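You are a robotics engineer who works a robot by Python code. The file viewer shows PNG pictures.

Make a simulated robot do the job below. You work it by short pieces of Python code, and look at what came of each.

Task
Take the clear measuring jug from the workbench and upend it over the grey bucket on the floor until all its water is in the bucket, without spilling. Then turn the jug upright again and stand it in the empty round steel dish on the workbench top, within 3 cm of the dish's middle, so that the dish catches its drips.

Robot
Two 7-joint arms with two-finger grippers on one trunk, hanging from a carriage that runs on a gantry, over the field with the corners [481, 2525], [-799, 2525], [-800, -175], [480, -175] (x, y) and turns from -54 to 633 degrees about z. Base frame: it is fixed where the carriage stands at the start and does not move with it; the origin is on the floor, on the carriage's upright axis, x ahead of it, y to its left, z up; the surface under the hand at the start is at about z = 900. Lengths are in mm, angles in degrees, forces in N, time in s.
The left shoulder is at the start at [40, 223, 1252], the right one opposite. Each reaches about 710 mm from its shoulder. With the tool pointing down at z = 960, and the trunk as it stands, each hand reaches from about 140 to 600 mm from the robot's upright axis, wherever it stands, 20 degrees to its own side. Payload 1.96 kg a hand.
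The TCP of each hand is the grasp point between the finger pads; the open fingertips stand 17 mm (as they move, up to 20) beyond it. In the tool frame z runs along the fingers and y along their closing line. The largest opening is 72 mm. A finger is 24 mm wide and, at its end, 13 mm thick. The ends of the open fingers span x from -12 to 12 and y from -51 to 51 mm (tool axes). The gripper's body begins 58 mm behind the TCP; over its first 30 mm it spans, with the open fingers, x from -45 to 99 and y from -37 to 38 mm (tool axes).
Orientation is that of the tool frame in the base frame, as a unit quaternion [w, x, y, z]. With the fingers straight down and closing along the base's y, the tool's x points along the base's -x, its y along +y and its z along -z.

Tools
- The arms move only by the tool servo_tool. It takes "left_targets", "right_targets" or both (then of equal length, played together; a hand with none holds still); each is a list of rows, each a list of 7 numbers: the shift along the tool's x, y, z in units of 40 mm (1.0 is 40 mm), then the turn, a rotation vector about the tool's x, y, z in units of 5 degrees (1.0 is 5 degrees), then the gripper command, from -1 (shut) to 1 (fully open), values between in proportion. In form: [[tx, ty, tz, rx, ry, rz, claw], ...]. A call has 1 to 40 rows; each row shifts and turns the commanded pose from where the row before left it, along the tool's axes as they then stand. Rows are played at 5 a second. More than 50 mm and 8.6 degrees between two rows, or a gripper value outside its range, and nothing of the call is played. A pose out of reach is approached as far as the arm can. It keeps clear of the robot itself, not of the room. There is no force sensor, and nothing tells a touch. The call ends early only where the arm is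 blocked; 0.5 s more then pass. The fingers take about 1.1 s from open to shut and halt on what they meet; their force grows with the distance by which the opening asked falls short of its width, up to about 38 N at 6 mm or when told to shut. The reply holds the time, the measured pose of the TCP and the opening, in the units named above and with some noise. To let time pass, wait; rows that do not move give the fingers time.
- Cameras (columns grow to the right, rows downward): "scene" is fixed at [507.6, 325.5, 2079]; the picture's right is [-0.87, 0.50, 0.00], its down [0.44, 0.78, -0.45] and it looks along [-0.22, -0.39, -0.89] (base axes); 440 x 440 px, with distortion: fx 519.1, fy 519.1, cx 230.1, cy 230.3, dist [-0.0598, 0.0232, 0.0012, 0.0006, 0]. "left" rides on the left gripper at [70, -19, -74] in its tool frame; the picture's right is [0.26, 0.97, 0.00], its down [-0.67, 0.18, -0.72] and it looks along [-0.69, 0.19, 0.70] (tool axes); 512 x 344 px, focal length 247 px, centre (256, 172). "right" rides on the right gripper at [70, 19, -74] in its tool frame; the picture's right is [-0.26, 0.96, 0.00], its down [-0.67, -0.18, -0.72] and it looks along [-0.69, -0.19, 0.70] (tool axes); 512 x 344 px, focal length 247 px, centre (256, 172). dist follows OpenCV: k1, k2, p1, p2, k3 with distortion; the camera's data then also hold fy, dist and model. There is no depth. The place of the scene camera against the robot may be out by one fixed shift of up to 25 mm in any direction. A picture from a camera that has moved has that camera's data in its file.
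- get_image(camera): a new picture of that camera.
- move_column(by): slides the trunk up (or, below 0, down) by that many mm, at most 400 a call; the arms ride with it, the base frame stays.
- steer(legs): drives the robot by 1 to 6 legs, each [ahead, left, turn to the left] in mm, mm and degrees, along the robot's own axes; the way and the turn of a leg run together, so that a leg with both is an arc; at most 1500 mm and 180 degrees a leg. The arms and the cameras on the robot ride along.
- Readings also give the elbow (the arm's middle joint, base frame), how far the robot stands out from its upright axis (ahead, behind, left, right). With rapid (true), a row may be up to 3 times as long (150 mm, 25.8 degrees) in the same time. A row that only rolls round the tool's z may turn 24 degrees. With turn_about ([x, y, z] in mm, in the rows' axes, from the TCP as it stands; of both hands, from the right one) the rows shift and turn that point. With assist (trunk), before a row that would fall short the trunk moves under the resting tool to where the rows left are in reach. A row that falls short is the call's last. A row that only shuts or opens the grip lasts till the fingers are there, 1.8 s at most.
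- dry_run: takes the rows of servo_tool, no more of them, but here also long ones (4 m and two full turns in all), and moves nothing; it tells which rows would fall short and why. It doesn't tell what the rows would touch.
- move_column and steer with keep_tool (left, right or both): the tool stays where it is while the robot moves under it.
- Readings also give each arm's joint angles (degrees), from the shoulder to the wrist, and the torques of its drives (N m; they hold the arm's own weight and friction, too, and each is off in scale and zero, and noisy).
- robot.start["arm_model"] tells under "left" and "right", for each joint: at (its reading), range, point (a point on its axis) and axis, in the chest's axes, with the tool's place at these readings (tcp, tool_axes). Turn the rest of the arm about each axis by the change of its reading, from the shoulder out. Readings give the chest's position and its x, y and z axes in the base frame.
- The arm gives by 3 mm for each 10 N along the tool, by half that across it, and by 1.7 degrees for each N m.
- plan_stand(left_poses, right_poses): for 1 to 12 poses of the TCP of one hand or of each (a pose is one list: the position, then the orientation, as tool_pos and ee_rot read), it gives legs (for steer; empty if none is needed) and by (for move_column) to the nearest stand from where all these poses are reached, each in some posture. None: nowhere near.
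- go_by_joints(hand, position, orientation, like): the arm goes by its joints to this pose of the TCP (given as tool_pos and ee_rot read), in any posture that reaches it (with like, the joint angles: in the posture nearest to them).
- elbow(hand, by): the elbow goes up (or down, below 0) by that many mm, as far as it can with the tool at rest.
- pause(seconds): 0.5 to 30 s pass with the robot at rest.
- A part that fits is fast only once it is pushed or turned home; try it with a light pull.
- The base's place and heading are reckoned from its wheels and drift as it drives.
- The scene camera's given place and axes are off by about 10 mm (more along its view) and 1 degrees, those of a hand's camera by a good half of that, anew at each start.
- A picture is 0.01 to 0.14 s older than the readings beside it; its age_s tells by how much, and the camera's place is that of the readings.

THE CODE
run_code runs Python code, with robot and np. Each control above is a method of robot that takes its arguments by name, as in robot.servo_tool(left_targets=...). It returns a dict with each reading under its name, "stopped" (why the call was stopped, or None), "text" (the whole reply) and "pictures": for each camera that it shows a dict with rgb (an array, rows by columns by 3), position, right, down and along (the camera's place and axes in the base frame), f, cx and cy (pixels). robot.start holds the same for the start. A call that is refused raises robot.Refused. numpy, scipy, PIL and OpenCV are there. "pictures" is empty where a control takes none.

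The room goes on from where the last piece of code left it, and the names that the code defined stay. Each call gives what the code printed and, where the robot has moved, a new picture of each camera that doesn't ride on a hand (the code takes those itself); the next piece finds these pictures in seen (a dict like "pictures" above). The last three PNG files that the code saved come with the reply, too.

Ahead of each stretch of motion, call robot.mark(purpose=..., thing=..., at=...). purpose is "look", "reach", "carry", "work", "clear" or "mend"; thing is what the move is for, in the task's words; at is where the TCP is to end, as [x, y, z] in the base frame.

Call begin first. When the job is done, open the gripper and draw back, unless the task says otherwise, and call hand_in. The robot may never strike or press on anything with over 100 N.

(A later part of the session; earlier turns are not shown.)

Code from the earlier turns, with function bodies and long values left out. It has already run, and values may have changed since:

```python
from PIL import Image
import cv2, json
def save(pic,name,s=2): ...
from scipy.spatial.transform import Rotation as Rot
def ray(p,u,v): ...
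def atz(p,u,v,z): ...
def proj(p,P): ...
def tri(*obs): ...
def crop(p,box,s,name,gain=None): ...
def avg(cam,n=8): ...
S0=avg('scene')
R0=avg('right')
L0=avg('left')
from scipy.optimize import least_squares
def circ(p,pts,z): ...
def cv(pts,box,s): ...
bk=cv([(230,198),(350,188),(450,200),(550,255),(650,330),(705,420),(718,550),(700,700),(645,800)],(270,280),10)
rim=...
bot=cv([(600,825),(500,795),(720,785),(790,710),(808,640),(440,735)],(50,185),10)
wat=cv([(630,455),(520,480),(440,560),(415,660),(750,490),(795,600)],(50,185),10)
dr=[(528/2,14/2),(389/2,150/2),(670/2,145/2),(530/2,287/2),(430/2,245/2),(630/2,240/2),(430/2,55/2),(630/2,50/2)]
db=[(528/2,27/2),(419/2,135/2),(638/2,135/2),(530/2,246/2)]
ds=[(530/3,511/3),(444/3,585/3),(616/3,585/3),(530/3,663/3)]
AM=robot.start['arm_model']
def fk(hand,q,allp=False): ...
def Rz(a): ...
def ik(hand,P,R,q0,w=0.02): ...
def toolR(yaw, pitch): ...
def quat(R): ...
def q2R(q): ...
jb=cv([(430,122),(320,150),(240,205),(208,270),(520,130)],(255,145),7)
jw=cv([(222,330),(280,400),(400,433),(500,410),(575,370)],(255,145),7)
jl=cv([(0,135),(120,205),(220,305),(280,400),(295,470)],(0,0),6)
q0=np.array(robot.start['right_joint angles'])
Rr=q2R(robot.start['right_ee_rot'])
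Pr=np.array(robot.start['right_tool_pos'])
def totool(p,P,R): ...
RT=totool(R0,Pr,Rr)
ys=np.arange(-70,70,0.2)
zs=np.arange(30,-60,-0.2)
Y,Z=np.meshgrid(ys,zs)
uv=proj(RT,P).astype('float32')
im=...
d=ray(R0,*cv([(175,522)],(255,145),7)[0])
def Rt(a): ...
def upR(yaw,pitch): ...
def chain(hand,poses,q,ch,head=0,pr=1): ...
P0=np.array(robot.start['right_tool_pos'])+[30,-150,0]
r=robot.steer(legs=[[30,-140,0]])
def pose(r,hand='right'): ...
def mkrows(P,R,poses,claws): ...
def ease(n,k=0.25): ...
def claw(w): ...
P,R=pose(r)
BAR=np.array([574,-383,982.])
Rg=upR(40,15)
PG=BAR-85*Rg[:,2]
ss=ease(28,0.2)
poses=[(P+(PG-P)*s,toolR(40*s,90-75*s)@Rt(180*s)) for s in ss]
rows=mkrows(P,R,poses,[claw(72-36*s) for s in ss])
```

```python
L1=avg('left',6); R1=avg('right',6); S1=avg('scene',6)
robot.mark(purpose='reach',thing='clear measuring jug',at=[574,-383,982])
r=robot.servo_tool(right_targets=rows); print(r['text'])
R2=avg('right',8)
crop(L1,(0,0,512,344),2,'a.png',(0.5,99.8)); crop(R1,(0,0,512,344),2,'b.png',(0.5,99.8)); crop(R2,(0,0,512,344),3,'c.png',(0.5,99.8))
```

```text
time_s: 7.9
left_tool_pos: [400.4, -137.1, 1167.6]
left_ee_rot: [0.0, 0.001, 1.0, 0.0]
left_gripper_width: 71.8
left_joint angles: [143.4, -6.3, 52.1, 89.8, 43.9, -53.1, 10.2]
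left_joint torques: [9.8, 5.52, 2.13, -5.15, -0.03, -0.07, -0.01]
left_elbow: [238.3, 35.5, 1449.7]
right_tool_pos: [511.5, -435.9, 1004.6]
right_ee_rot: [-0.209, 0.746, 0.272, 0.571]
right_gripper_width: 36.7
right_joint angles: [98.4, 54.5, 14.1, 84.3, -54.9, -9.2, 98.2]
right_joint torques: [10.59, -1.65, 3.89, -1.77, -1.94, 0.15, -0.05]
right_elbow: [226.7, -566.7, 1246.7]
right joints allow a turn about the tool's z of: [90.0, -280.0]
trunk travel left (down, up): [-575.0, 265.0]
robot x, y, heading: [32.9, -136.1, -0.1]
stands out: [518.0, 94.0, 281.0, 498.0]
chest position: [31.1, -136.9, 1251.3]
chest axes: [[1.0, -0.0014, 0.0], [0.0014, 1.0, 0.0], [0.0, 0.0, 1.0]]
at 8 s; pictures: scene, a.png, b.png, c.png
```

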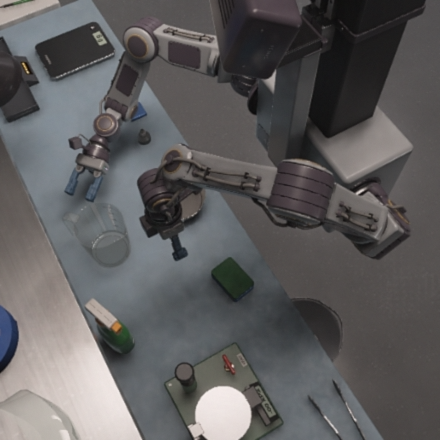

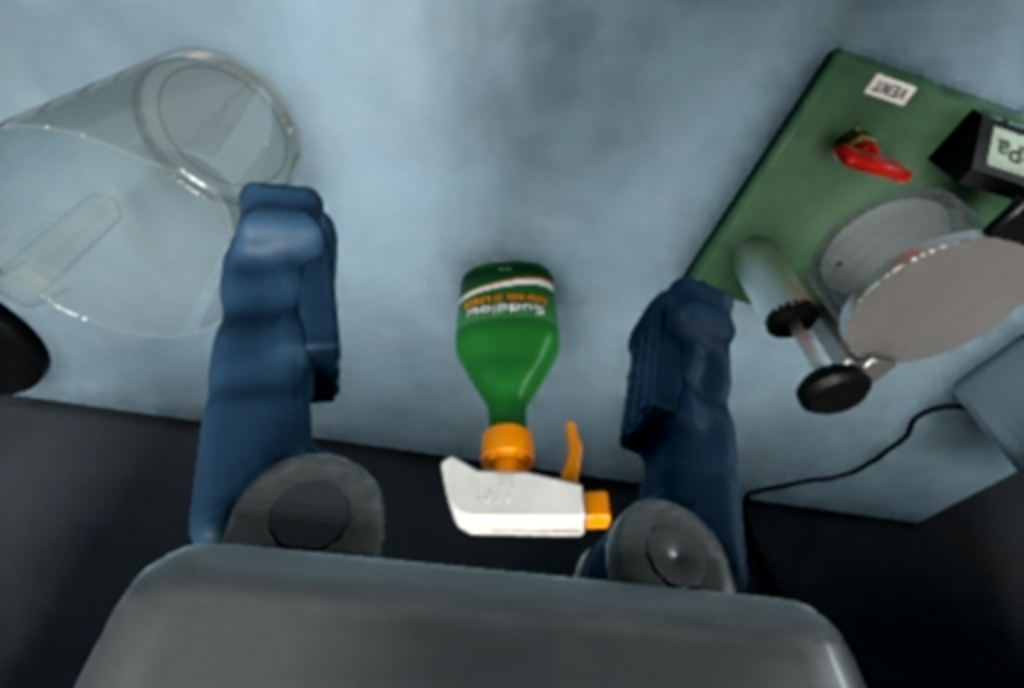

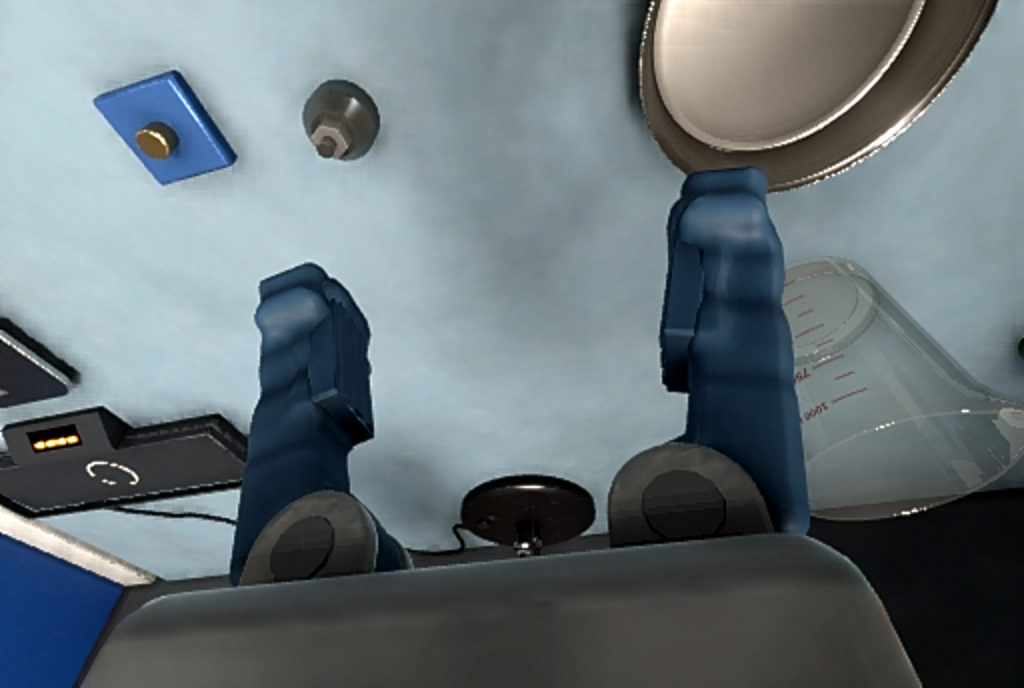

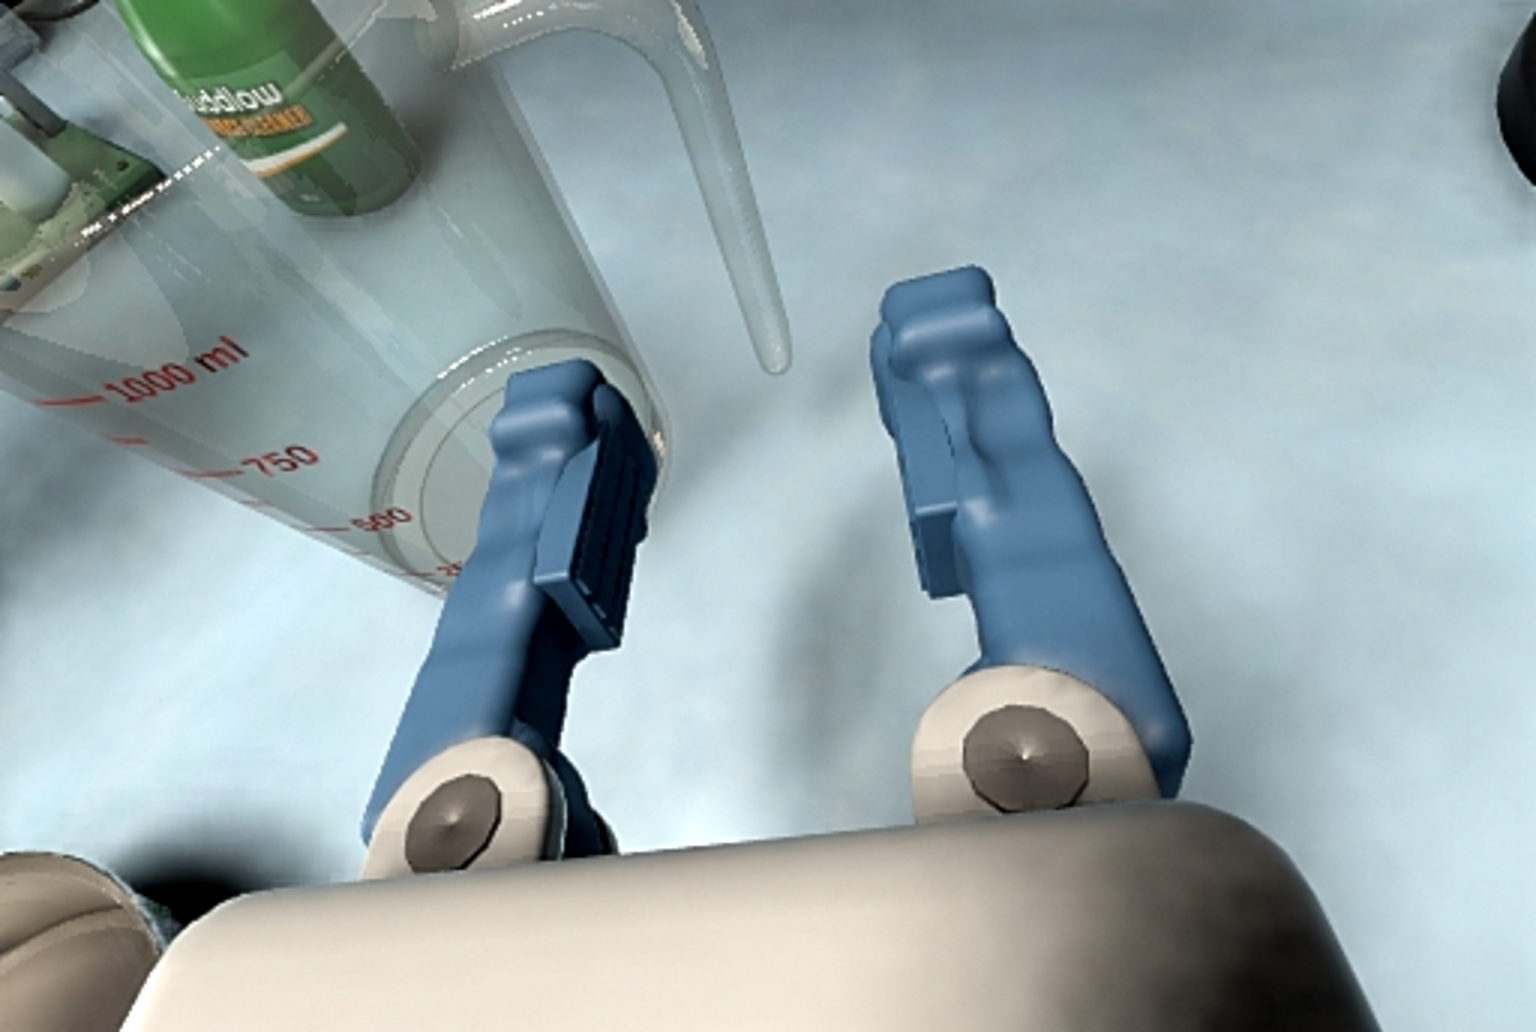

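```python
c3=lambda pts:cv(pts,(0,0),3); c2=lambda pts:cv(pts,(0,0),2)
print('tip',tri((R2,*c3([(775,366)])[0]),(L1,*c2([(106,205)])[0]),(R0,*cv([(175,535)],(255,145),7)[0])))
print('tip RR',tri((R2,*c3([(775,366)])[0]),(R0,*cv([(175,535)],(255,145),7)[0])))
w2=c3([(372,490),(400,415),(470,355),(560,328),(630,355),(380,545)])
for z in (910,915,920,925): print(z,circ(R2,w2,z),circ(R0,jw,z))
rimL=c2([(20,126),(90,137),(150,160),(60,308),(110,328),(170,337),(215,325)])
rimR=c2([(815,447),(870,428),(930,415),(830,518),(900,515),(960,497),(1000,470)])
rimR2=c3([(10,310),(90,230),(160,185),(220,148),(330,75)])
for z in (1030,1040,1050): print('rim',z,circ(L1,rimL,z),circ(R1,rimR,z),circ(R2,rimR2,z))
def rect(p,O,ex,ey,xr,yr,name,s=6):
    xs=np.arange(*xr,1/s); ys=np.arange(yr[1],yr[0],-1/s); X,Y=np.meshgrid(xs,ys)
    P=O+X.reshape(-1,1)*ex+Y.reshape(-1,1)*ey; uv=proj(p,P).astype('float32')
    a=p['rgb']; lo,hi=np.percentile(a,2),np.percentile(a,99)
    im=cv2.remap(np.clip((a-lo)/(hi-lo)*255,0,255).astype('uint8'),uv[:,0].reshape(X.shape),uv[:,1].reshape(X.shape),cv2.INTER_CUBIC)
    for x in range(int(np.ceil(xr[0]/20)*20),xr[1],20):
        cv2.line(im,(int((x-xr[0])*s),0),(int((x-xr[0])*s),im.shape[0]),(255,255,0),1); cv2.putText(im,str(x),(int((x-xr[0])*s)+2,14),0,0.5,(255,0,0),1)
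    for y in range(int(np.ceil(yr[0]/20)*20),yr[1],20):
        cv2.line(im,(0,int((yr[1]-y)*s)),(im.shape[1],int((yr[1]-y)*s)),(255,255,0),1); cv2.putText(im,str(y),(2,int((yr[1]-y)*s)-2),0,0.5,(255,0,0),1)
    Image.fromarray(im).save(name)
rect(R2,np.array([510,-307,0.]),Rz(-50)@[1,0,0],np.array([0,0,1.]),(20,140),(895,1065),'a.png')
crop(L1,(0,10,170,180),6,'b.png',(2,99.5))
crop(R2,(120,0,290,140),7,'c.png',(2,99.5))
```

```text
tip (array([ 568.6, -378.8,  935. ]), [3.7922153772976825, 3.1629921269107473, 6.057622465365425])
tip RR (array([ 568.3, -377.9,  932.9]), [4.739739677889496, 4.739739677889479])
910 (array([ 517.6, -288.5,   52.6]), np.float64(1.1)) (array([ 514.1, -306. ,   49.2]), np.float64(1.4))
915 (array([ 516.6, -294. ,   51.2]), np.float64(1.0)) (array([ 508. , -306.2,   48.3]), np.float64(1.4))
920 (array([ 515.7, -299.4,   49.7]), np.float64(1.0)) (array([ 501.8, -306.4,   47.5]), np.float64(1.4))
925 (array([ 514.8, -304.9,   48.3]), np.float64(1.0)) (array([ 495.6, -306.7,   46.6]), np.float64(1.3))
rim 1030 (array([ 524.9, -318.9,   63.7]), np.float64(2.6)) (array([ 537.5, -297.4,   66.3]), np.float64(3.9)) (array([ 481.1, -420.3,  120. ]), np.float64(2.8))
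rim 1040 (array([ 515.6, -311.3,   60.7]), np.float64(2.5)) (array([ 516.5, -307.3,   62.1]), np.float64(3.7)) (array([ 481.5, -431. ,  100.4]), np.float64(2.3))
rim 1050 (array([ 506.4, -303.6,   57.7]), np.float64(2.3)) (array([ 495.6, -317.2,   57.9]), np.float64(3.5)) (array([ 481.9, -441.8,   80.8]), np.float64(1.9))
at 8 s; pictures: a.png, b.png, c.png
```

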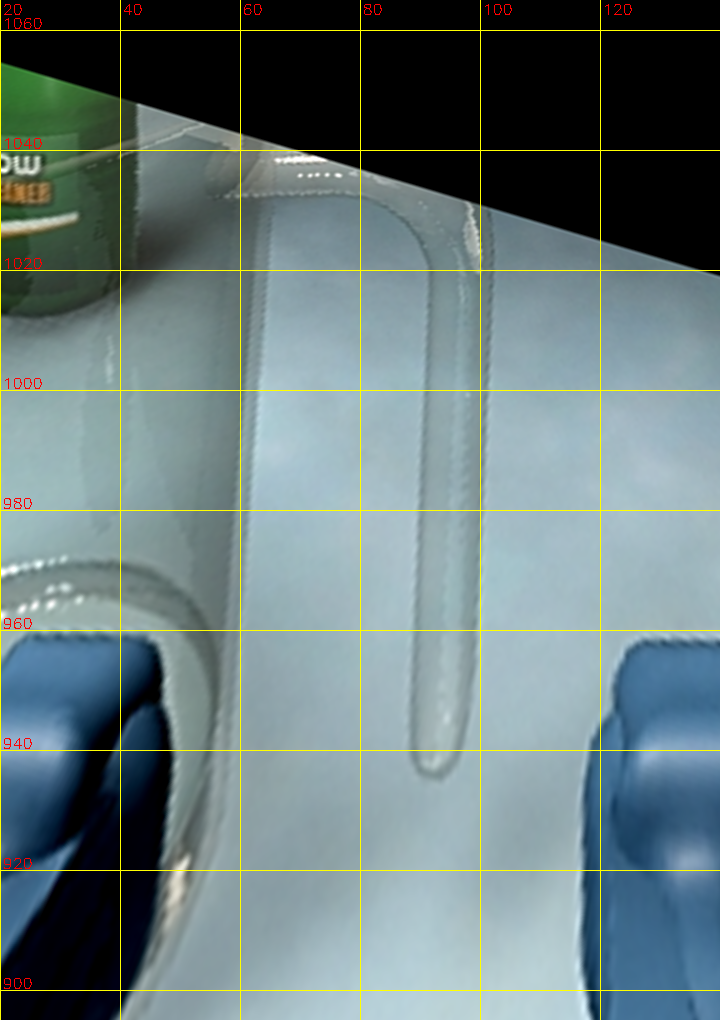

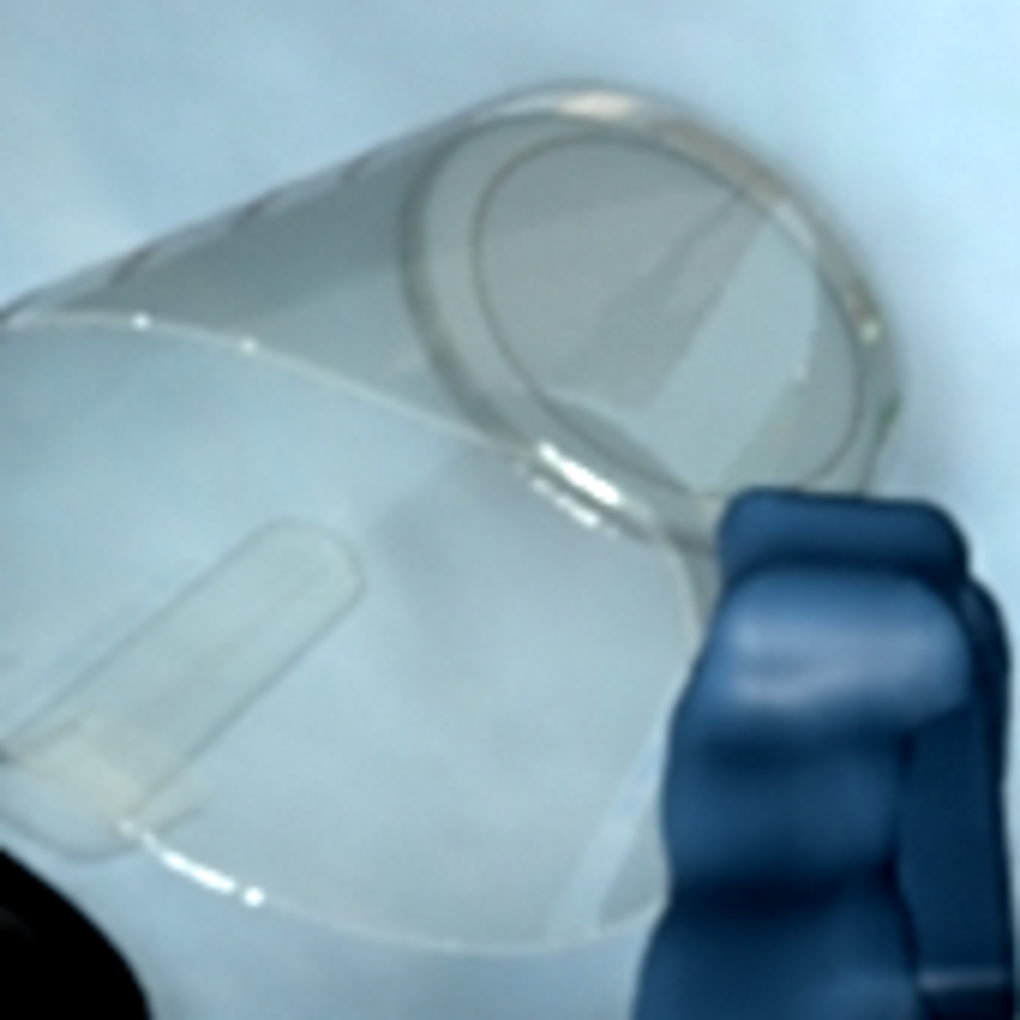

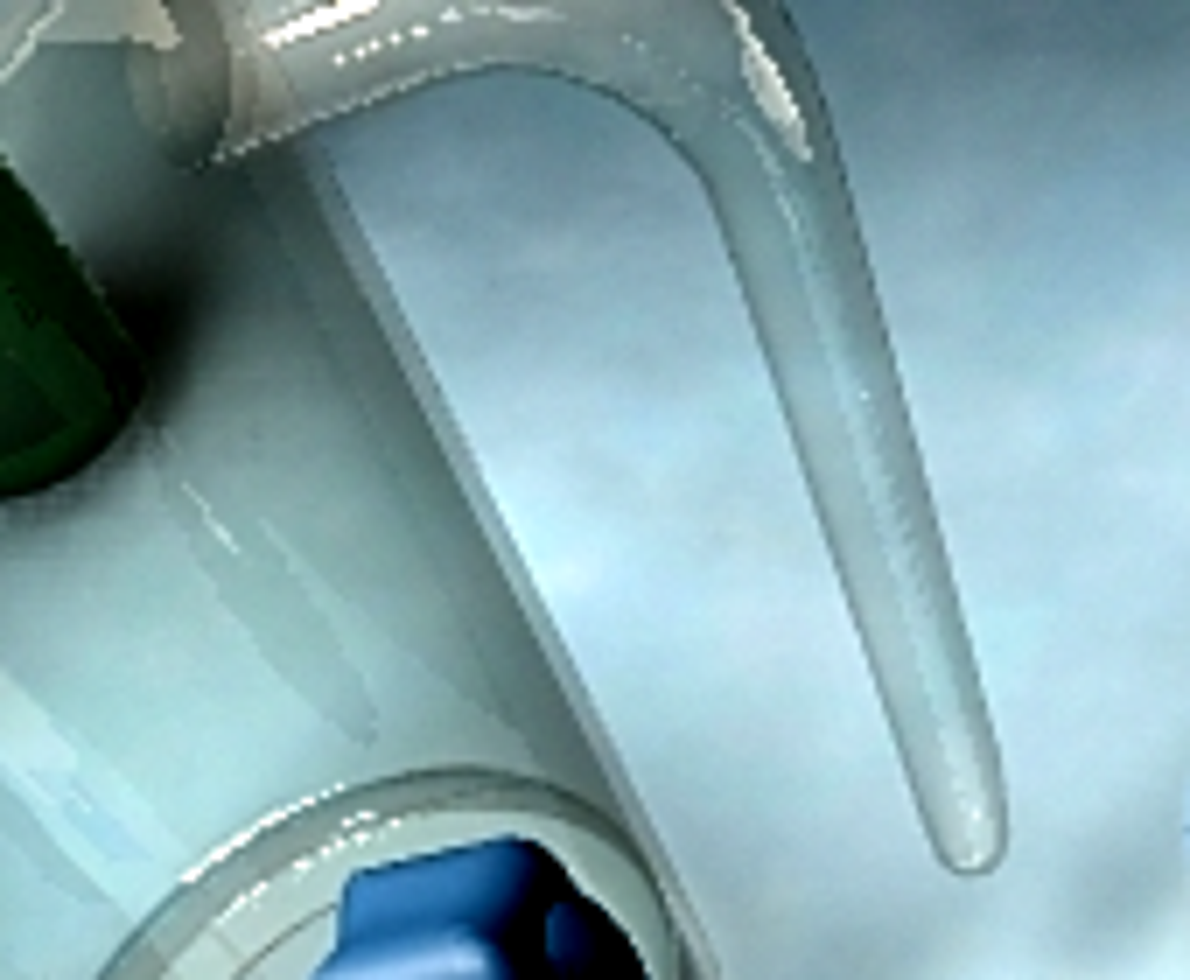

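```python
def adj(p,e):
    q=dict(p); B=np.stack([p['right'],p['down'],p['along']],1)
    q['position']=np.array(p['position'])+B@e[:3]; B2=B@Rot.from_rotvec(np.radians(e[3:6])).as_matrix()
    q['right'],q['down'],q['along']=B2.T; return q
P2,Rr2=pose(r)
RT2=totool(R2,P2,Rr2)
def atx(p,u,v,x):
    d=ray(p,u,v); o=np.array(p['position']); return o+d*(x-o[0])/d[0]
for x in (10,12): print(x,atx(RT2,*c3([(571,572)])[0],x),atx(RT2,*c3([(917,513)])[0],x), atx(RT2,*c3([(617,645)])[0],-x),atx(RT2,*c3([(930,596)])[0],-x))
cams=dict(S0=(S0,'S'),R0=(R0,'R'),R1=(R1,'R'),R2=(R2,'R'),L0=(L0,'L'),L1=(L1,'L'))
c6=lambda pts:cv(pts,(0,10),6)
circles=[('S0','rim',rim[:7]+rim[8:]),('S0','bot',bot),('S0','wat',wat[:4]),('R0','bot',jb),('R0','wat',jw),('R2','wat',w2),
 ('L1','rim',c6([(20,320),(140,322),(250,345),(130,828),(255,897),(400,940),(520,948),(650,912)])),('R1','rim',rimR[:2]+rimR[3:6]),('R2','rim',c3([(220,148),(330,75)])),
 ('L1','wat',c6([(403,260),(420,170),(430,360),(490,440)])),('L1','bot',c6([(590,80),(700,115),(800,195),(870,290),(900,380)])),('L0','bot',jl),
 ('R0','drim',dr),('S0','drim',ds),('R0','dbot',db),('R1','drim',c2([(640,60),(650,130),(680,172),(800,183),(880,145),(950,80),(995,10)])),('R1','dbot',c2([(654,60),(680,125),(740,151),(820,125),(880,70),(920,10)]))]
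pts=[('R2','tip',c3([(775,368)])[0]),('L1','tip',c6([(322,545)])[0]),('R0','tip',cv([(175,530)],(255,145),7)[0]),
 ('S0','wt',(427/3-.33,388/3-.33)),('R0','wt',(149/2,252/2)),('R1','wt',(326/2,149/2)),
 ('S0','kn',(403/3-.33,324/3-.33)),('R0','kn',(13/2,238/2)),('R1','kn',(154/2,141/2)),
 ('S0','g1',(707/3,1029/3)),('L0','g1',(609/2,40/2)),('L1','g1',(835/2,49/2)),('S0','g2',(553/3,1113/3)),('L0','g2',(600/2,385/2)),('L1','g2',(833/2,390/2))]
names=['tip','wt','kn','g1','g2']
x0=np.r_[np.zeros(18),510,-307,900,50,918,49,1040,60,298,-343,935,75,64,570,-379,933,278,-560,945,260,-655,925,355,65,905,488,94,1058]
def res(x):
    E=dict(S=x[0:6],R=x[6:12],L=x[12:18]); C={k:adj(p,E[c]) for k,(p,c) in cams.items()}
    jx,jy,zb,rb,zw,rw,zr,rr,dx,dy,dz,drr,dbr=x[18:31]
    cd=dict(bot=(jx,jy,zb+2,rb),wat=(jx,jy,zw,rw),rim=(jx,jy,zr,rr),drim=(dx,dy,dz,drr),dbot=(dx,dy,zb+3,dbr))
    out=[]
    for k,n,pp in circles:
        cx,cy,z,rad=cd[n]
        for u,v in pp:
            Q=atz(C[k],u,v,z); dd=Q[:2]-[cx,cy]; Qc=np.r_[np.array([cx,cy])+dd/np.linalg.norm(dd)*rad,z]
            out.append((np.linalg.norm(dd)-rad)/np.linalg.norm(Q-C[k]['position'])*C[k]['f']/1.0)
    for k,n,uv in pts:
        i=31+3*names.index(n); out+=list((proj(C[k],x[i:i+3])[0]-uv)/1.0)
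    out+=list(x[0:3]/15)+list(x[3:6]/0.8)+list(x[6:9]/3.5)+list(x[9:12]/0.5)+list(x[12:15]/3.5)+list(x[15:18]/0.5)+[(zb-900)/4]
    return np.array(out)
s=least_squares(res,x0,loss='soft_l1'); X=s.x
sd=np.sqrt(np.diag(np.linalg.inv(s.jac.T@s.jac)))
print('S',X[:6],'R',X[6:12],'L',X[12:18]); print('jug',X[18:26],sd[18:26]); print('dish',X[26:31],sd[26:31]); print('tip',X[31:34],sd[31:34]); print('rms',np.sqrt(np.mean(s.fun**2)))
print('handle dir',np.degrees(np.arctan2(X[32]-X[19],X[31]-X[18])),np.hypot(X[32]-X[19],X[31]-X[18]))
ER,ES,EL=X[6:12],X[:6],X[12:18]
RT2a=totool(adj(R2,ER),P2,Rr2)
for x in (10,12): print(x,atx(RT2a,*c3([(571,572)])[0],x),atx(RT2a,*c3([(917,513)])[0],x), atx(RT2a,*c3([(617,645)])[0],-x),atx(RT2a,*c3([(930,596)])[0],-x))
rect(adj(R2,ER),np.array([X[18],X[19],0.]),Rz(np.degrees(np.arctan2(X[32]-X[19],X[31]-X[18])))@[1,0,0],np.array([0,0,1.]),(20,140),(895,1065),'a.png')
for z in (250,300): print('bucket',z,circ(adj(S0,ES),bk,z))
```

```text
10 [ 10.  -20.2 -16.7] [ 10.   21.2 -17.6] [-10.  -23.5 -13.3] [-10.   21.  -13.8]
12 [ 12.  -18.9 -18.7] [ 12.   21.2 -19.5] [-12.  -24.6 -11.8] [-12.   21.  -12.3]
S [  2.   -7.8 -24.3  -0.1  -0.7   0.3] R [ 2.   3.9  4.1 -0.2  0.2 -1. ] L [ 6.5 -0.5 -2.5  0.2  0.3 -0.5]
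jug [ 513.4 -304.3  900.2   51.1  914.8   48.9 1041.4   59.9] [2.2 1.7 2.6 1.2 3.1 0.9 2.6 0.6]
dish [ 304.4 -343.8  934.2   75.2   63.6] [2.1 1.5 2.8 0.5 0.7]
tip [ 569.7 -376.8  930. ] [2.8 1.5 3.3]
rms 0.910334187532124
handle dir -52.13045885365189 91.72414552672929
10 [ 10.  -15.1 -23.3] [ 10.   21.8 -23.2] [-10.  -18.9 -18.7] [-10.   21.9 -18.2]
12 [ 12.  -13.8 -25.2] [ 12.   21.8 -25.1] [-12.  -20.  -17.2] [-12.   21.9 -16.7]
bucket 250 (array([ 41.9,  15.7, 134.9]), np.float64(3.7))
bucket 300 (array([ 54.4,  24.1, 131.3]), np.float64(3.6))
at 8 s; pictures: a.png
```

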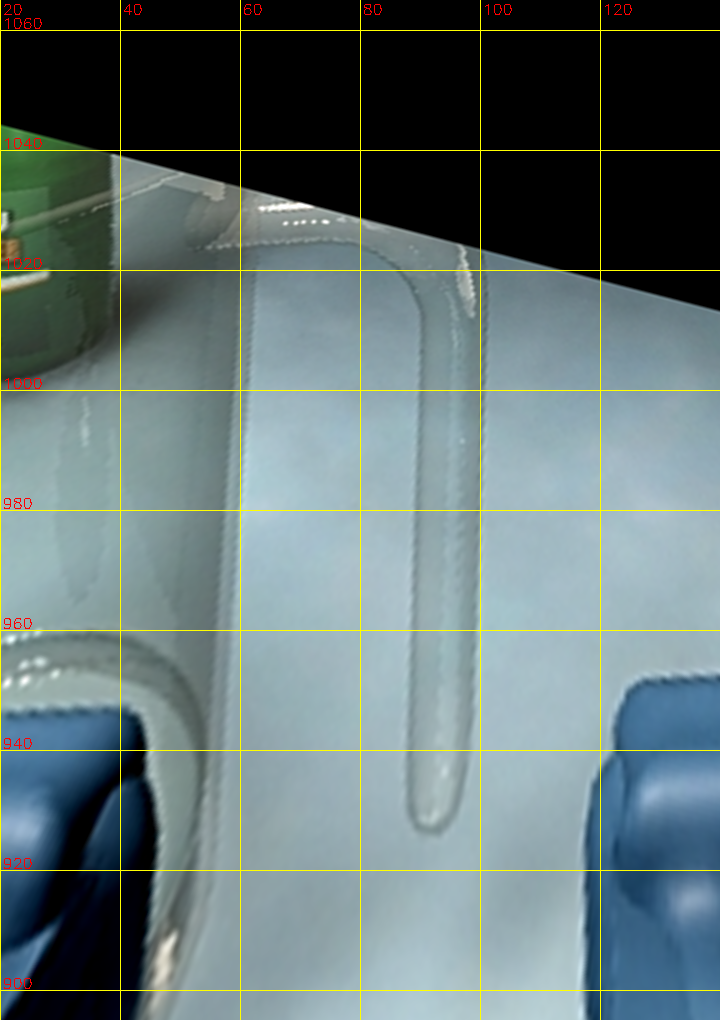

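```python
from scipy.spatial.transform import Slerp
def slerp(Ra,Rb,s): return Ra@Rot.from_rotvec(Rot.from_matrix(Ra.T@Rb).as_rotvec()*s).as_matrix()
Rg=upR(39,15)@Rt(2); tdir=Rz(39)@[1,0,0]
PGr=np.array([571,-379,982.])+3*tdir
P,R=pose(r); ss=ease(12,0.35)
A=PGr-Rg[:,2]*np.linalg.norm(PGr-P)
poses=[(A+(PGr-A)*s+(P-A)*max(0,1-s/0.5),slerp(R,Rg,min(1,s/0.5))) for s in ss]
print(R.T@(PGr-P))
rows=mkrows(P,R,poses,[claw(27)]*len(ss))
robot.mark(purpose='reach',thing='clear measuring jug',at=PGr.round().tolist())
r=robot.servo_tool(right_targets=rows); print(r['text'])
R3=avg('right',6); crop(R3,(0,0,512,344),3,'a.png',(0.5,99.8))
```

```text
[ 0.4 -5.1 88.1]
rows 12 max step 9.889807392440286 0.5530312269126332
time_s: 10.8
left_tool_pos: [400.4, -137.1, 1167.6]
left_ee_rot: [0.0, 0.001, 1.0, 0.0]
left_gripper_width: 71.8
left_joint angles: [143.4, -6.3, 52.1, 89.8, 43.9, -53.1, 10.2]
left_joint torques: [9.6, 5.4, 2.07, -5.14, -0.02, -0.11, 0.03]
left_elbow: [238.3, 35.5, 1449.7]
right_tool_pos: [573.9, -376.7, 981.2]
right_ee_rot: [-0.213, 0.751, 0.251, 0.572]
right_gripper_width: 26.8
right_joint angles: [85.8, 40.7, 26.8, 69.1, -50.4, -2.7, 107.6]
right_joint torques: [12.48, -0.04, 4.29, -2.49, -1.79, 0.32, 0.02]
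right_elbow: [277.5, -521.8, 1213.7]
right joints allow a turn about the tool's z of: [120.0, -360.0]
trunk travel left (down, up): [-575.0, 265.0]
robot x, y, heading: [32.9, -136.1, -0.1]
stands out: [578.0, 94.0, 281.0, 454.0]
chest position: [31.1, -136.9, 1251.3]
chest axes: [[1.0, -0.0014, 0.0], [0.0014, 1.0, 0.0], [0.0, 0.0, 1.0]]
at 11 s; pictures: scene, a.png
```

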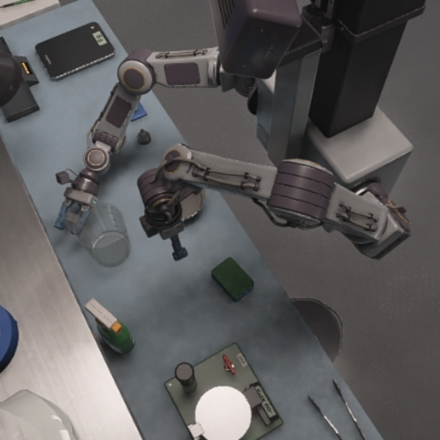

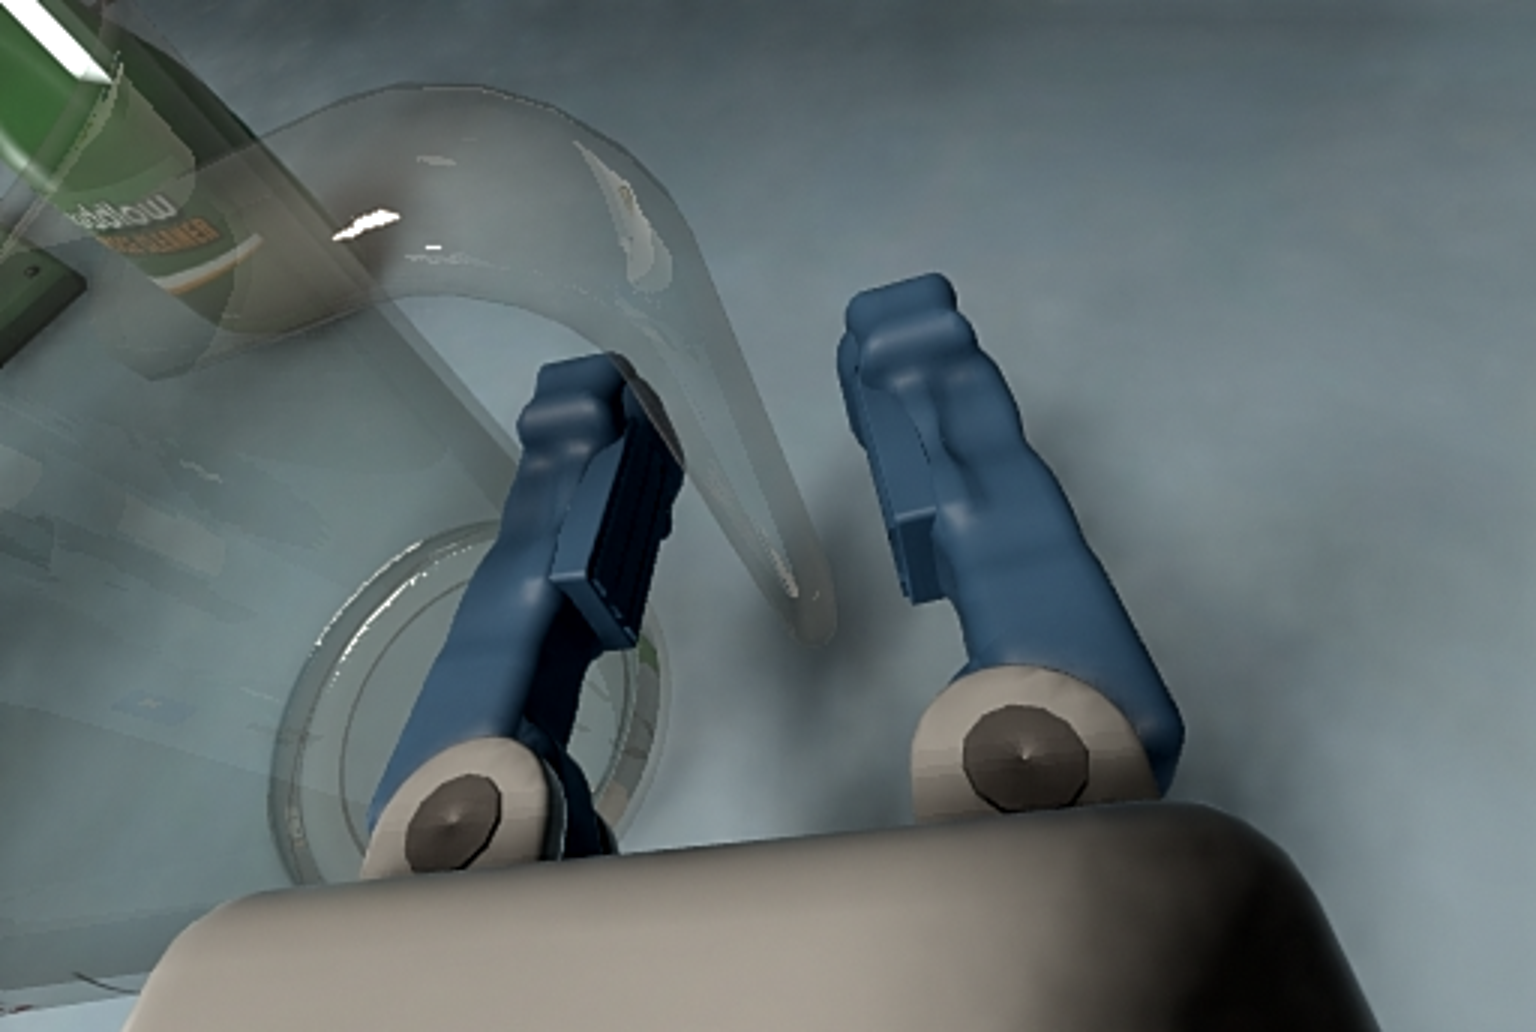

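```python
P3,Rr3=pose(r)
for E in (np.zeros(6),ER):
    T,e=tri((adj(R2,E),*c3([(775,370)])[0]),(adj(R3,E),*c3([(816,638)])[0])); print('tip',T,e,'tool',Rr3.T@(T-P3), 'along t',(T-P3)@tdir)
    T,e=tri((adj(R2,E),*c3([(450,68)])[0]),(adj(R3,E),*c3([(152,380)])[0])); print('root near corner',T,e,'tool',Rr3.T@(T-P3),'along t',(T-P3)@tdir)
    w3=c3([(268,800),(280,715),(330,615),(410,545),(490,520),(290,875)])
    for z in (912,916,920): print(z,circ(adj(R3,E),w3,z),circ(adj(R2,E),w2,z))
```

```text
tip [ 568.1 -377.5  938.4] [0.3859426802512343, 0.38594268025108264] tool [-42.7  -1.5   6. ] along t -4.99593309487398
root near corner [ 543.1 -358.4 1036.5] [0.7552750450531196, 0.7552750450529593] tool [ 49.1 -35.3 -26.2] along t -12.439031348316883
912 (array([ 512.1, -288.9,   50.9]), np.float64(0.5)) (array([ 517.2, -290.7,   52. ]), np.float64(1.0))
916 (array([ 513. , -292.5,   49.6]), np.float64(0.5)) (array([ 516.5, -295.1,   50.9]), np.float64(1.0))
920 (array([ 513.8, -296.1,   48.3]), np.float64(0.5)) (array([ 515.7, -299.4,   49.7]), np.float64(1.0))
tip [ 567.3 -379.   932. ] [0.03634674094740745, 0.03634674094740717] tool [-49.3  -0.7   6.2] along t -6.519713059585635
root near corner [ 541.3 -358.4 1029.6] [0.6748174807225377, 0.6748174807225134] tool [ 42.  -36.2 -25.7] along t -13.78040187581618
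912 (array([ 512.3, -298.8,   48.7]), np.float64(0.5)) (array([ 513.8, -301.2,   49.9]), np.float64(0.8))
916 (array([ 513.2, -302.3,   47.4]), np.float64(0.5)) (array([ 513.1, -305.5,   48.8]), np.float64(0.8))
920 (array([ 514.1, -305.8,   46.1]), np.float64(0.5)) (array([ 512.4, -309.8,   47.6]), np.float64(0.8))
at 11 s; pictures: none, as the robot has not moved
```

```python
robot.mark(purpose='reach',thing='clear measuring jug',at=PGr.round().tolist())
r=robot.servo_tool(right_targets=[[0,0,0,0,0,0,-0.6],[0,0,0,0,0,0,-1]]); print(r['text'])
R4=avg('right',6); crop(R4,(0,0,512,344),3,'a.png',(0.5,99.8)); P4,Rr4=pose(r)
```

```text
time_s: 11.9
left_tool_pos: [400.3, -137.1, 1167.6]
left_ee_rot: [0.0, 0.001, 1.0, 0.0]
left_gripper_width: 71.8
left_joint angles: [143.4, -6.3, 52.1, 89.8, 43.9, -53.1, 10.2]
left_joint torques: [9.9, 5.13, 2.01, -5.25, 0.0, -0.1, -0.03]
left_elbow: [238.3, 35.5, 1449.7]
right_tool_pos: [574.0, -376.6, 981.1]
right_ee_rot: [-0.214, 0.751, 0.252, 0.572]
right_gripper_width: 7.0
right_joint angles: [85.8, 40.7, 26.8, 69.1, -50.3, -2.7, 107.6]
right_joint torques: [13.42, 0.44, 3.97, -2.15, -1.84, 0.48, -0.02]
right_elbow: [277.5, -521.8, 1213.7]
right joints allow a turn about the tool's z of: [120.0, -360.0]
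trunk travel left (down, up): [-575.0, 265.0]
robot x, y, heading: [32.9, -136.1, -0.1]
stands out: [570.0, 94.0, 281.0, 454.0]
chest position: [31.1, -136.9, 1251.3]
chest axes: [[1.0, -0.0014, 0.0], [0.0014, 1.0, 0.0], [0.0, 0.0, 1.0]]
at 12 s; pictures: scene, a.png
```

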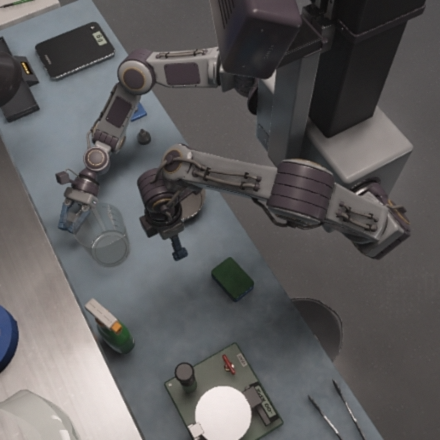

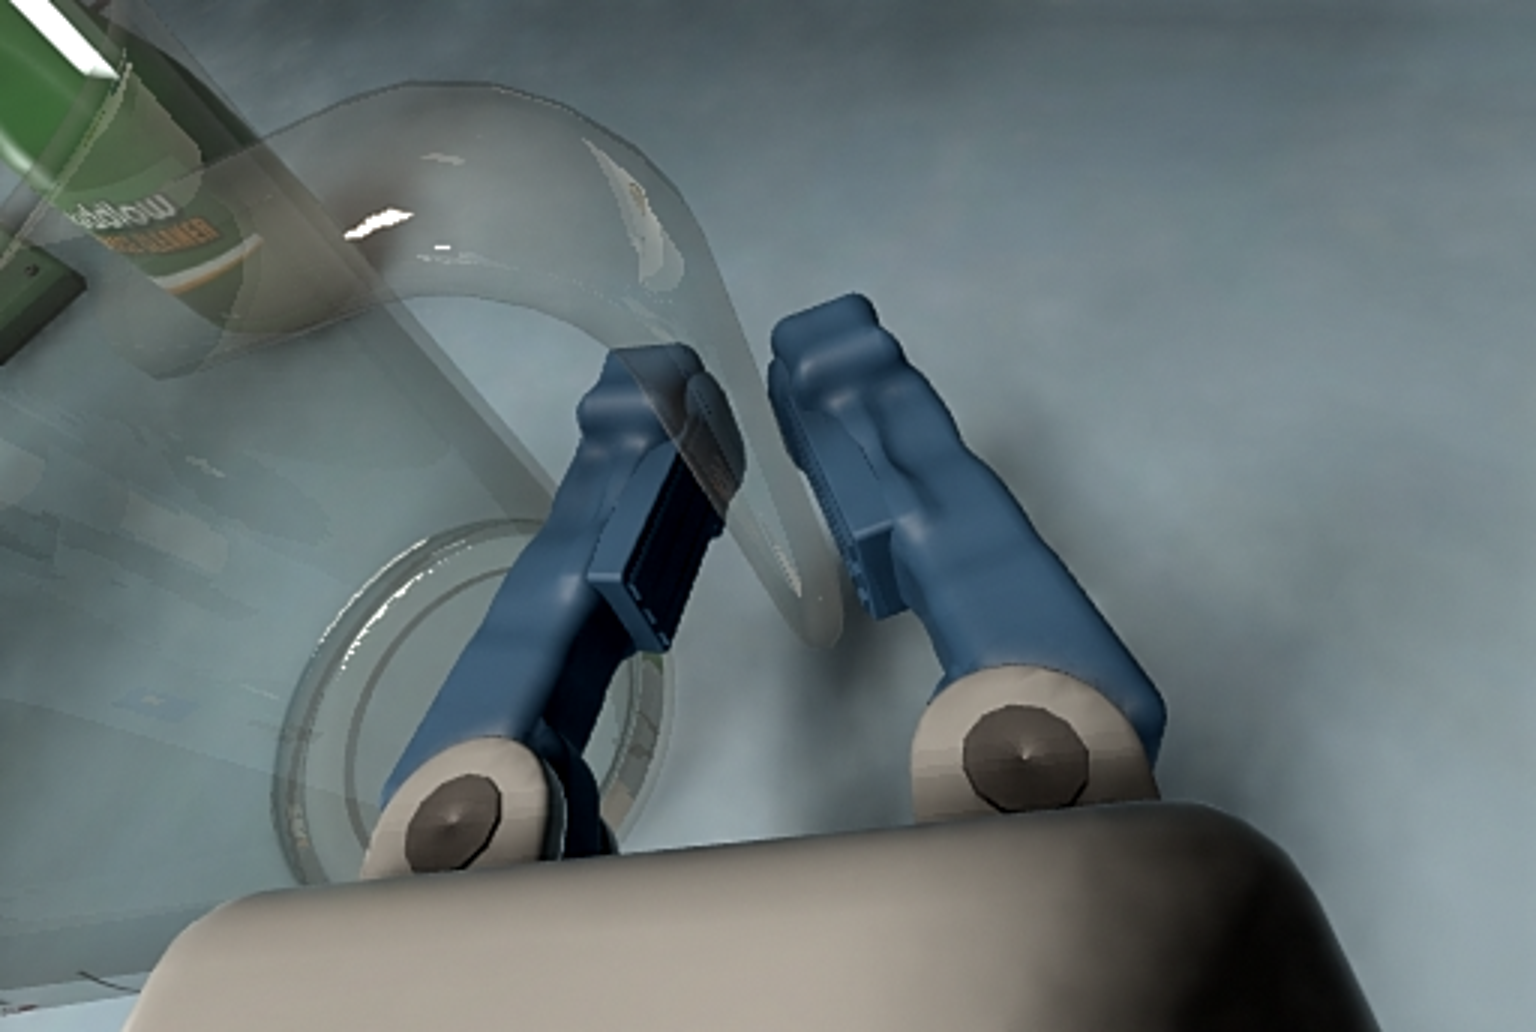

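```python
JB0=np.array([513.8,-305.8,900.]); HD=-51.5
RJ0=Rz(HD+90)   # jug frame: x = pouring axis, y = towards spout, z = up
T_R=RJ0.T@Rr4; T_P=RJ0.T@(P4-JB0)   # tool in jug frame
print(T_P,T_R)
def tool_from_jug(PJ,RJ): return PJ+RJ@T_P,RJ@T_R
LIP=np.array([0,68,141.])
def sm(t): t=np.clip(t,0,1); return t*t*(3-2*t)
def pourpose(th,B,yaw,zl,lean=0):
    RJ=Rz(yaw)@Rot.from_euler('y',lean*sm((th-100)/70),degrees=True).as_matrix()@Rot.from_euler('x',-th,degrees=True).as_matrix()
    l=Rz(yaw)@[0,1,0]
    L=np.array([B[0],B[1],zl])+l*(-25-35*sm((th-100)/70))+np.array([0,0,1.])*(170*(1-sm(th/80))+20*sm((th-100)/70))
    return tool_from_jug(L-RJ@LIP,RJ)
rg=np.array(AM['right']['range']); mid=rg.mean(1)
def ik2(P,R,q0):
    def f(q):
        p,r=fk('right',q); m=np.minimum(q-rg[:,0],rg[:,1]-q)
        return np.r_[p-P,Rot.from_matrix(r@R.T).as_rotvec()*300,0.03*(q-q0),0.05*np.maximum(0,20-m)]
    s=least_squares(f,np.clip(q0,rg[:,0]+2.1,rg[:,1]-2.1),bounds=(rg[:,0]+2,rg[:,1]-2)); return s.x,np.linalg.norm(s.fun[:6])
qg=np.array(r['right_joint angles'])
for bx,by,yaw in ((480,-200,10),(520,-200,10),(520,-200,20),(550,-200,10),(520,-150,20),(520,-250,10),(520,-200,0)):
    q=qg; Q=[];em=0;EL_=[]
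    for th in range(0,171,17):
        P,R=pourpose(th,(bx,by),yaw,380,lean=8); q,e=ik2(P-[0,0,690],R,q); Q.append(q); em=max(em,e); EL_.append(fk('right',q,True)[2][3]+[0,0,690])
    Q=np.array(Q); print(bx,by,yaw,'err',round(em,1),'min',Q.min(0),'max',Q.max(0),'elbow zmin',np.array(EL_)[:,2].min().round())
```

```text
[  3.  -92.9  81.1] [[ 0.3  0.   1. ]
 [-0.  -1.   0. ]
 [ 1.  -0.  -0.3]]
480 -200 10 err 0.1 min [  41.6   31.4    5.1   94.4  -82.    13.6 -138.6] max [125.3  64.3  87.  113.6 -32.1  58.3 102.5] elbow zmin 512.0
520 -200 10 err 0.0 min [104.1  -5.7  -3.4  83.4 -52.5  12.2 -14.4] max [117.9  57.5  22.7 107.6 -19.5  89.8 110.1] elbow zmin 707.0
520 -200 20 err 0.1 min [  77.9   21.7    0.6   65.   -82.    -2.7 -102.6] max [112.2  50.7  36.3 101.2 -36.3  63.3 117.6] elbow zmin 617.0
550 -200 10 err 0.0 min [101.   -5.4   3.9  73.8 -37.2   9.9   0.8] max [116.4  52.4  27.  101.3  -0.3  83.6 115.5] elbow zmin 698.0
520 -150 20 err 0.0 min [100.7 -16.5  -3.8  74.9 -58.9   5.9 -13.1] max [115.6  48.1  26.3 105.3 -27.7  89.5 113.9] elbow zmin 700.0
520 -250 10 err 0.0 min [103.1  -8.8 -13.5  73.1 -68.2   3.3 -18.3] max [116.7  59.5  22.6 104.8 -32.9  91.3 114.2] elbow zmin 697.0
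520 -200 0 err 0.0 min [ 98.2   4.    6.3  92.  -42.2  26.8 -15.7] max [121.5  65.4  30.3 109.9   0.6  90.7 103.1] elbow zmin 703.0
at 12 s; pictures: none, as the robot has not moved
```

```python
P,R=pose(r); Pl=P+[-10,0,80]; ss=ease(8,0.4)
rows=mkrows(P,R,[(P+np.array([-10*s*s,0,80*s]),R) for s in ss],[-1]*8)
robot.mark(purpose='carry',thing='clear measuring jug',at=Pl.round().tolist())
r=robot.servo_tool(right_targets=rows); print(r['text'])
R5=avg('right',6); crop(R5,(0,0,512,344),3,'a.png',(0.5,99.8)); P5,Rr5=pose(r)
```

```text
rows 8 max step 14.155466633780879 0.0
time_s: 13.9
left_tool_pos: [400.1, -137.2, 1167.6]
left_ee_rot: [0.0, 0.001, 1.0, 0.0]
left_gripper_width: 71.8
left_joint angles: [143.4, -6.3, 52.1, 89.8, 43.9, -53.1, 10.2]
left_joint torques: [10.13, 5.06, 2.1, -5.1, 0.05, -0.08, 0.0]
left_elbow: [238.3, 35.5, 1449.7]
right_tool_pos: [564.1, -376.8, 1061.1]
right_ee_rot: [-0.21, 0.752, 0.252, 0.571]
right_gripper_width: 2.2
right_joint angles: [108.3, 46.6, 18.1, 88.6, -43.1, -1.3, 105.4]
right_joint torques: [14.02, -1.83, 5.61, -1.94, -2.51, 0.34, 0.18]
right_elbow: [257.1, -542.0, 1285.0]
right joints allow a turn about the tool's z of: [80.0, -300.0]
trunk travel left (down, up): [-575.0, 265.0]
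robot x, y, heading: [29.6, -134.8, -0.4]
stands out: [558.0, 94.0, 281.0, 475.0]
chest position: [30.9, -137.0, 1251.6]
chest axes: [[1.0, -0.0015, -0.0002], [0.0015, 1.0, 0.0], [0.0002, 0.0, 1.0]]
at 14 s; pictures: scene, a.png
```

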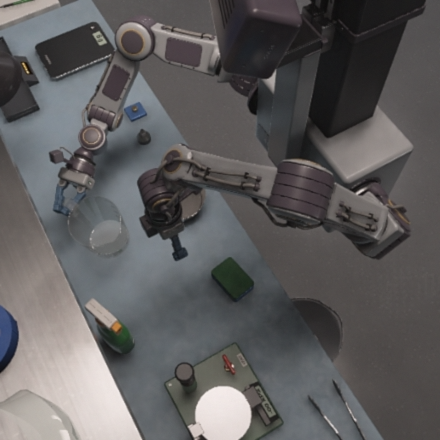

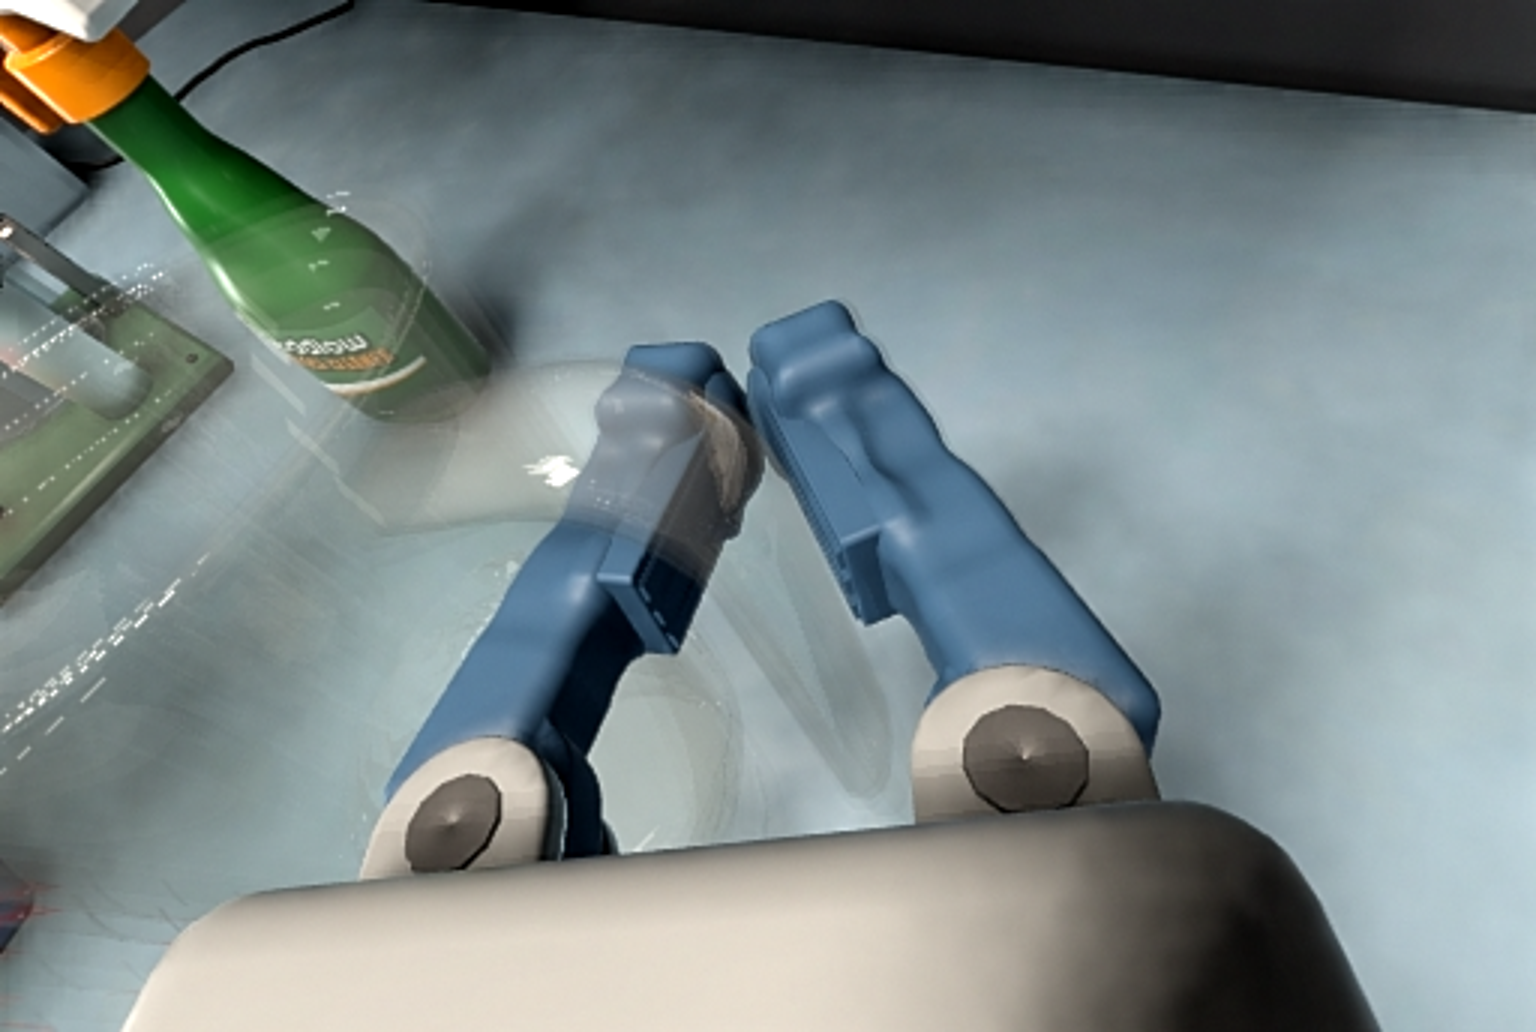

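```python
a=robot.get_image(camera='right'); print(a['text'])
R6=avg('right',4); L6=avg('left',6); S6=avg('scene',6)
crop(R6,(0,0,512,344),3,'a.png',(0.5,99.8)); crop(L6,(0,0,220,240),5,'b.png',(1,99.5)); crop(S6,(40,160,150,280),9,'c.png',(0.5,99.5))
```

```text
taken
at 16 s; pictures: a.png, b.png, c.png
```

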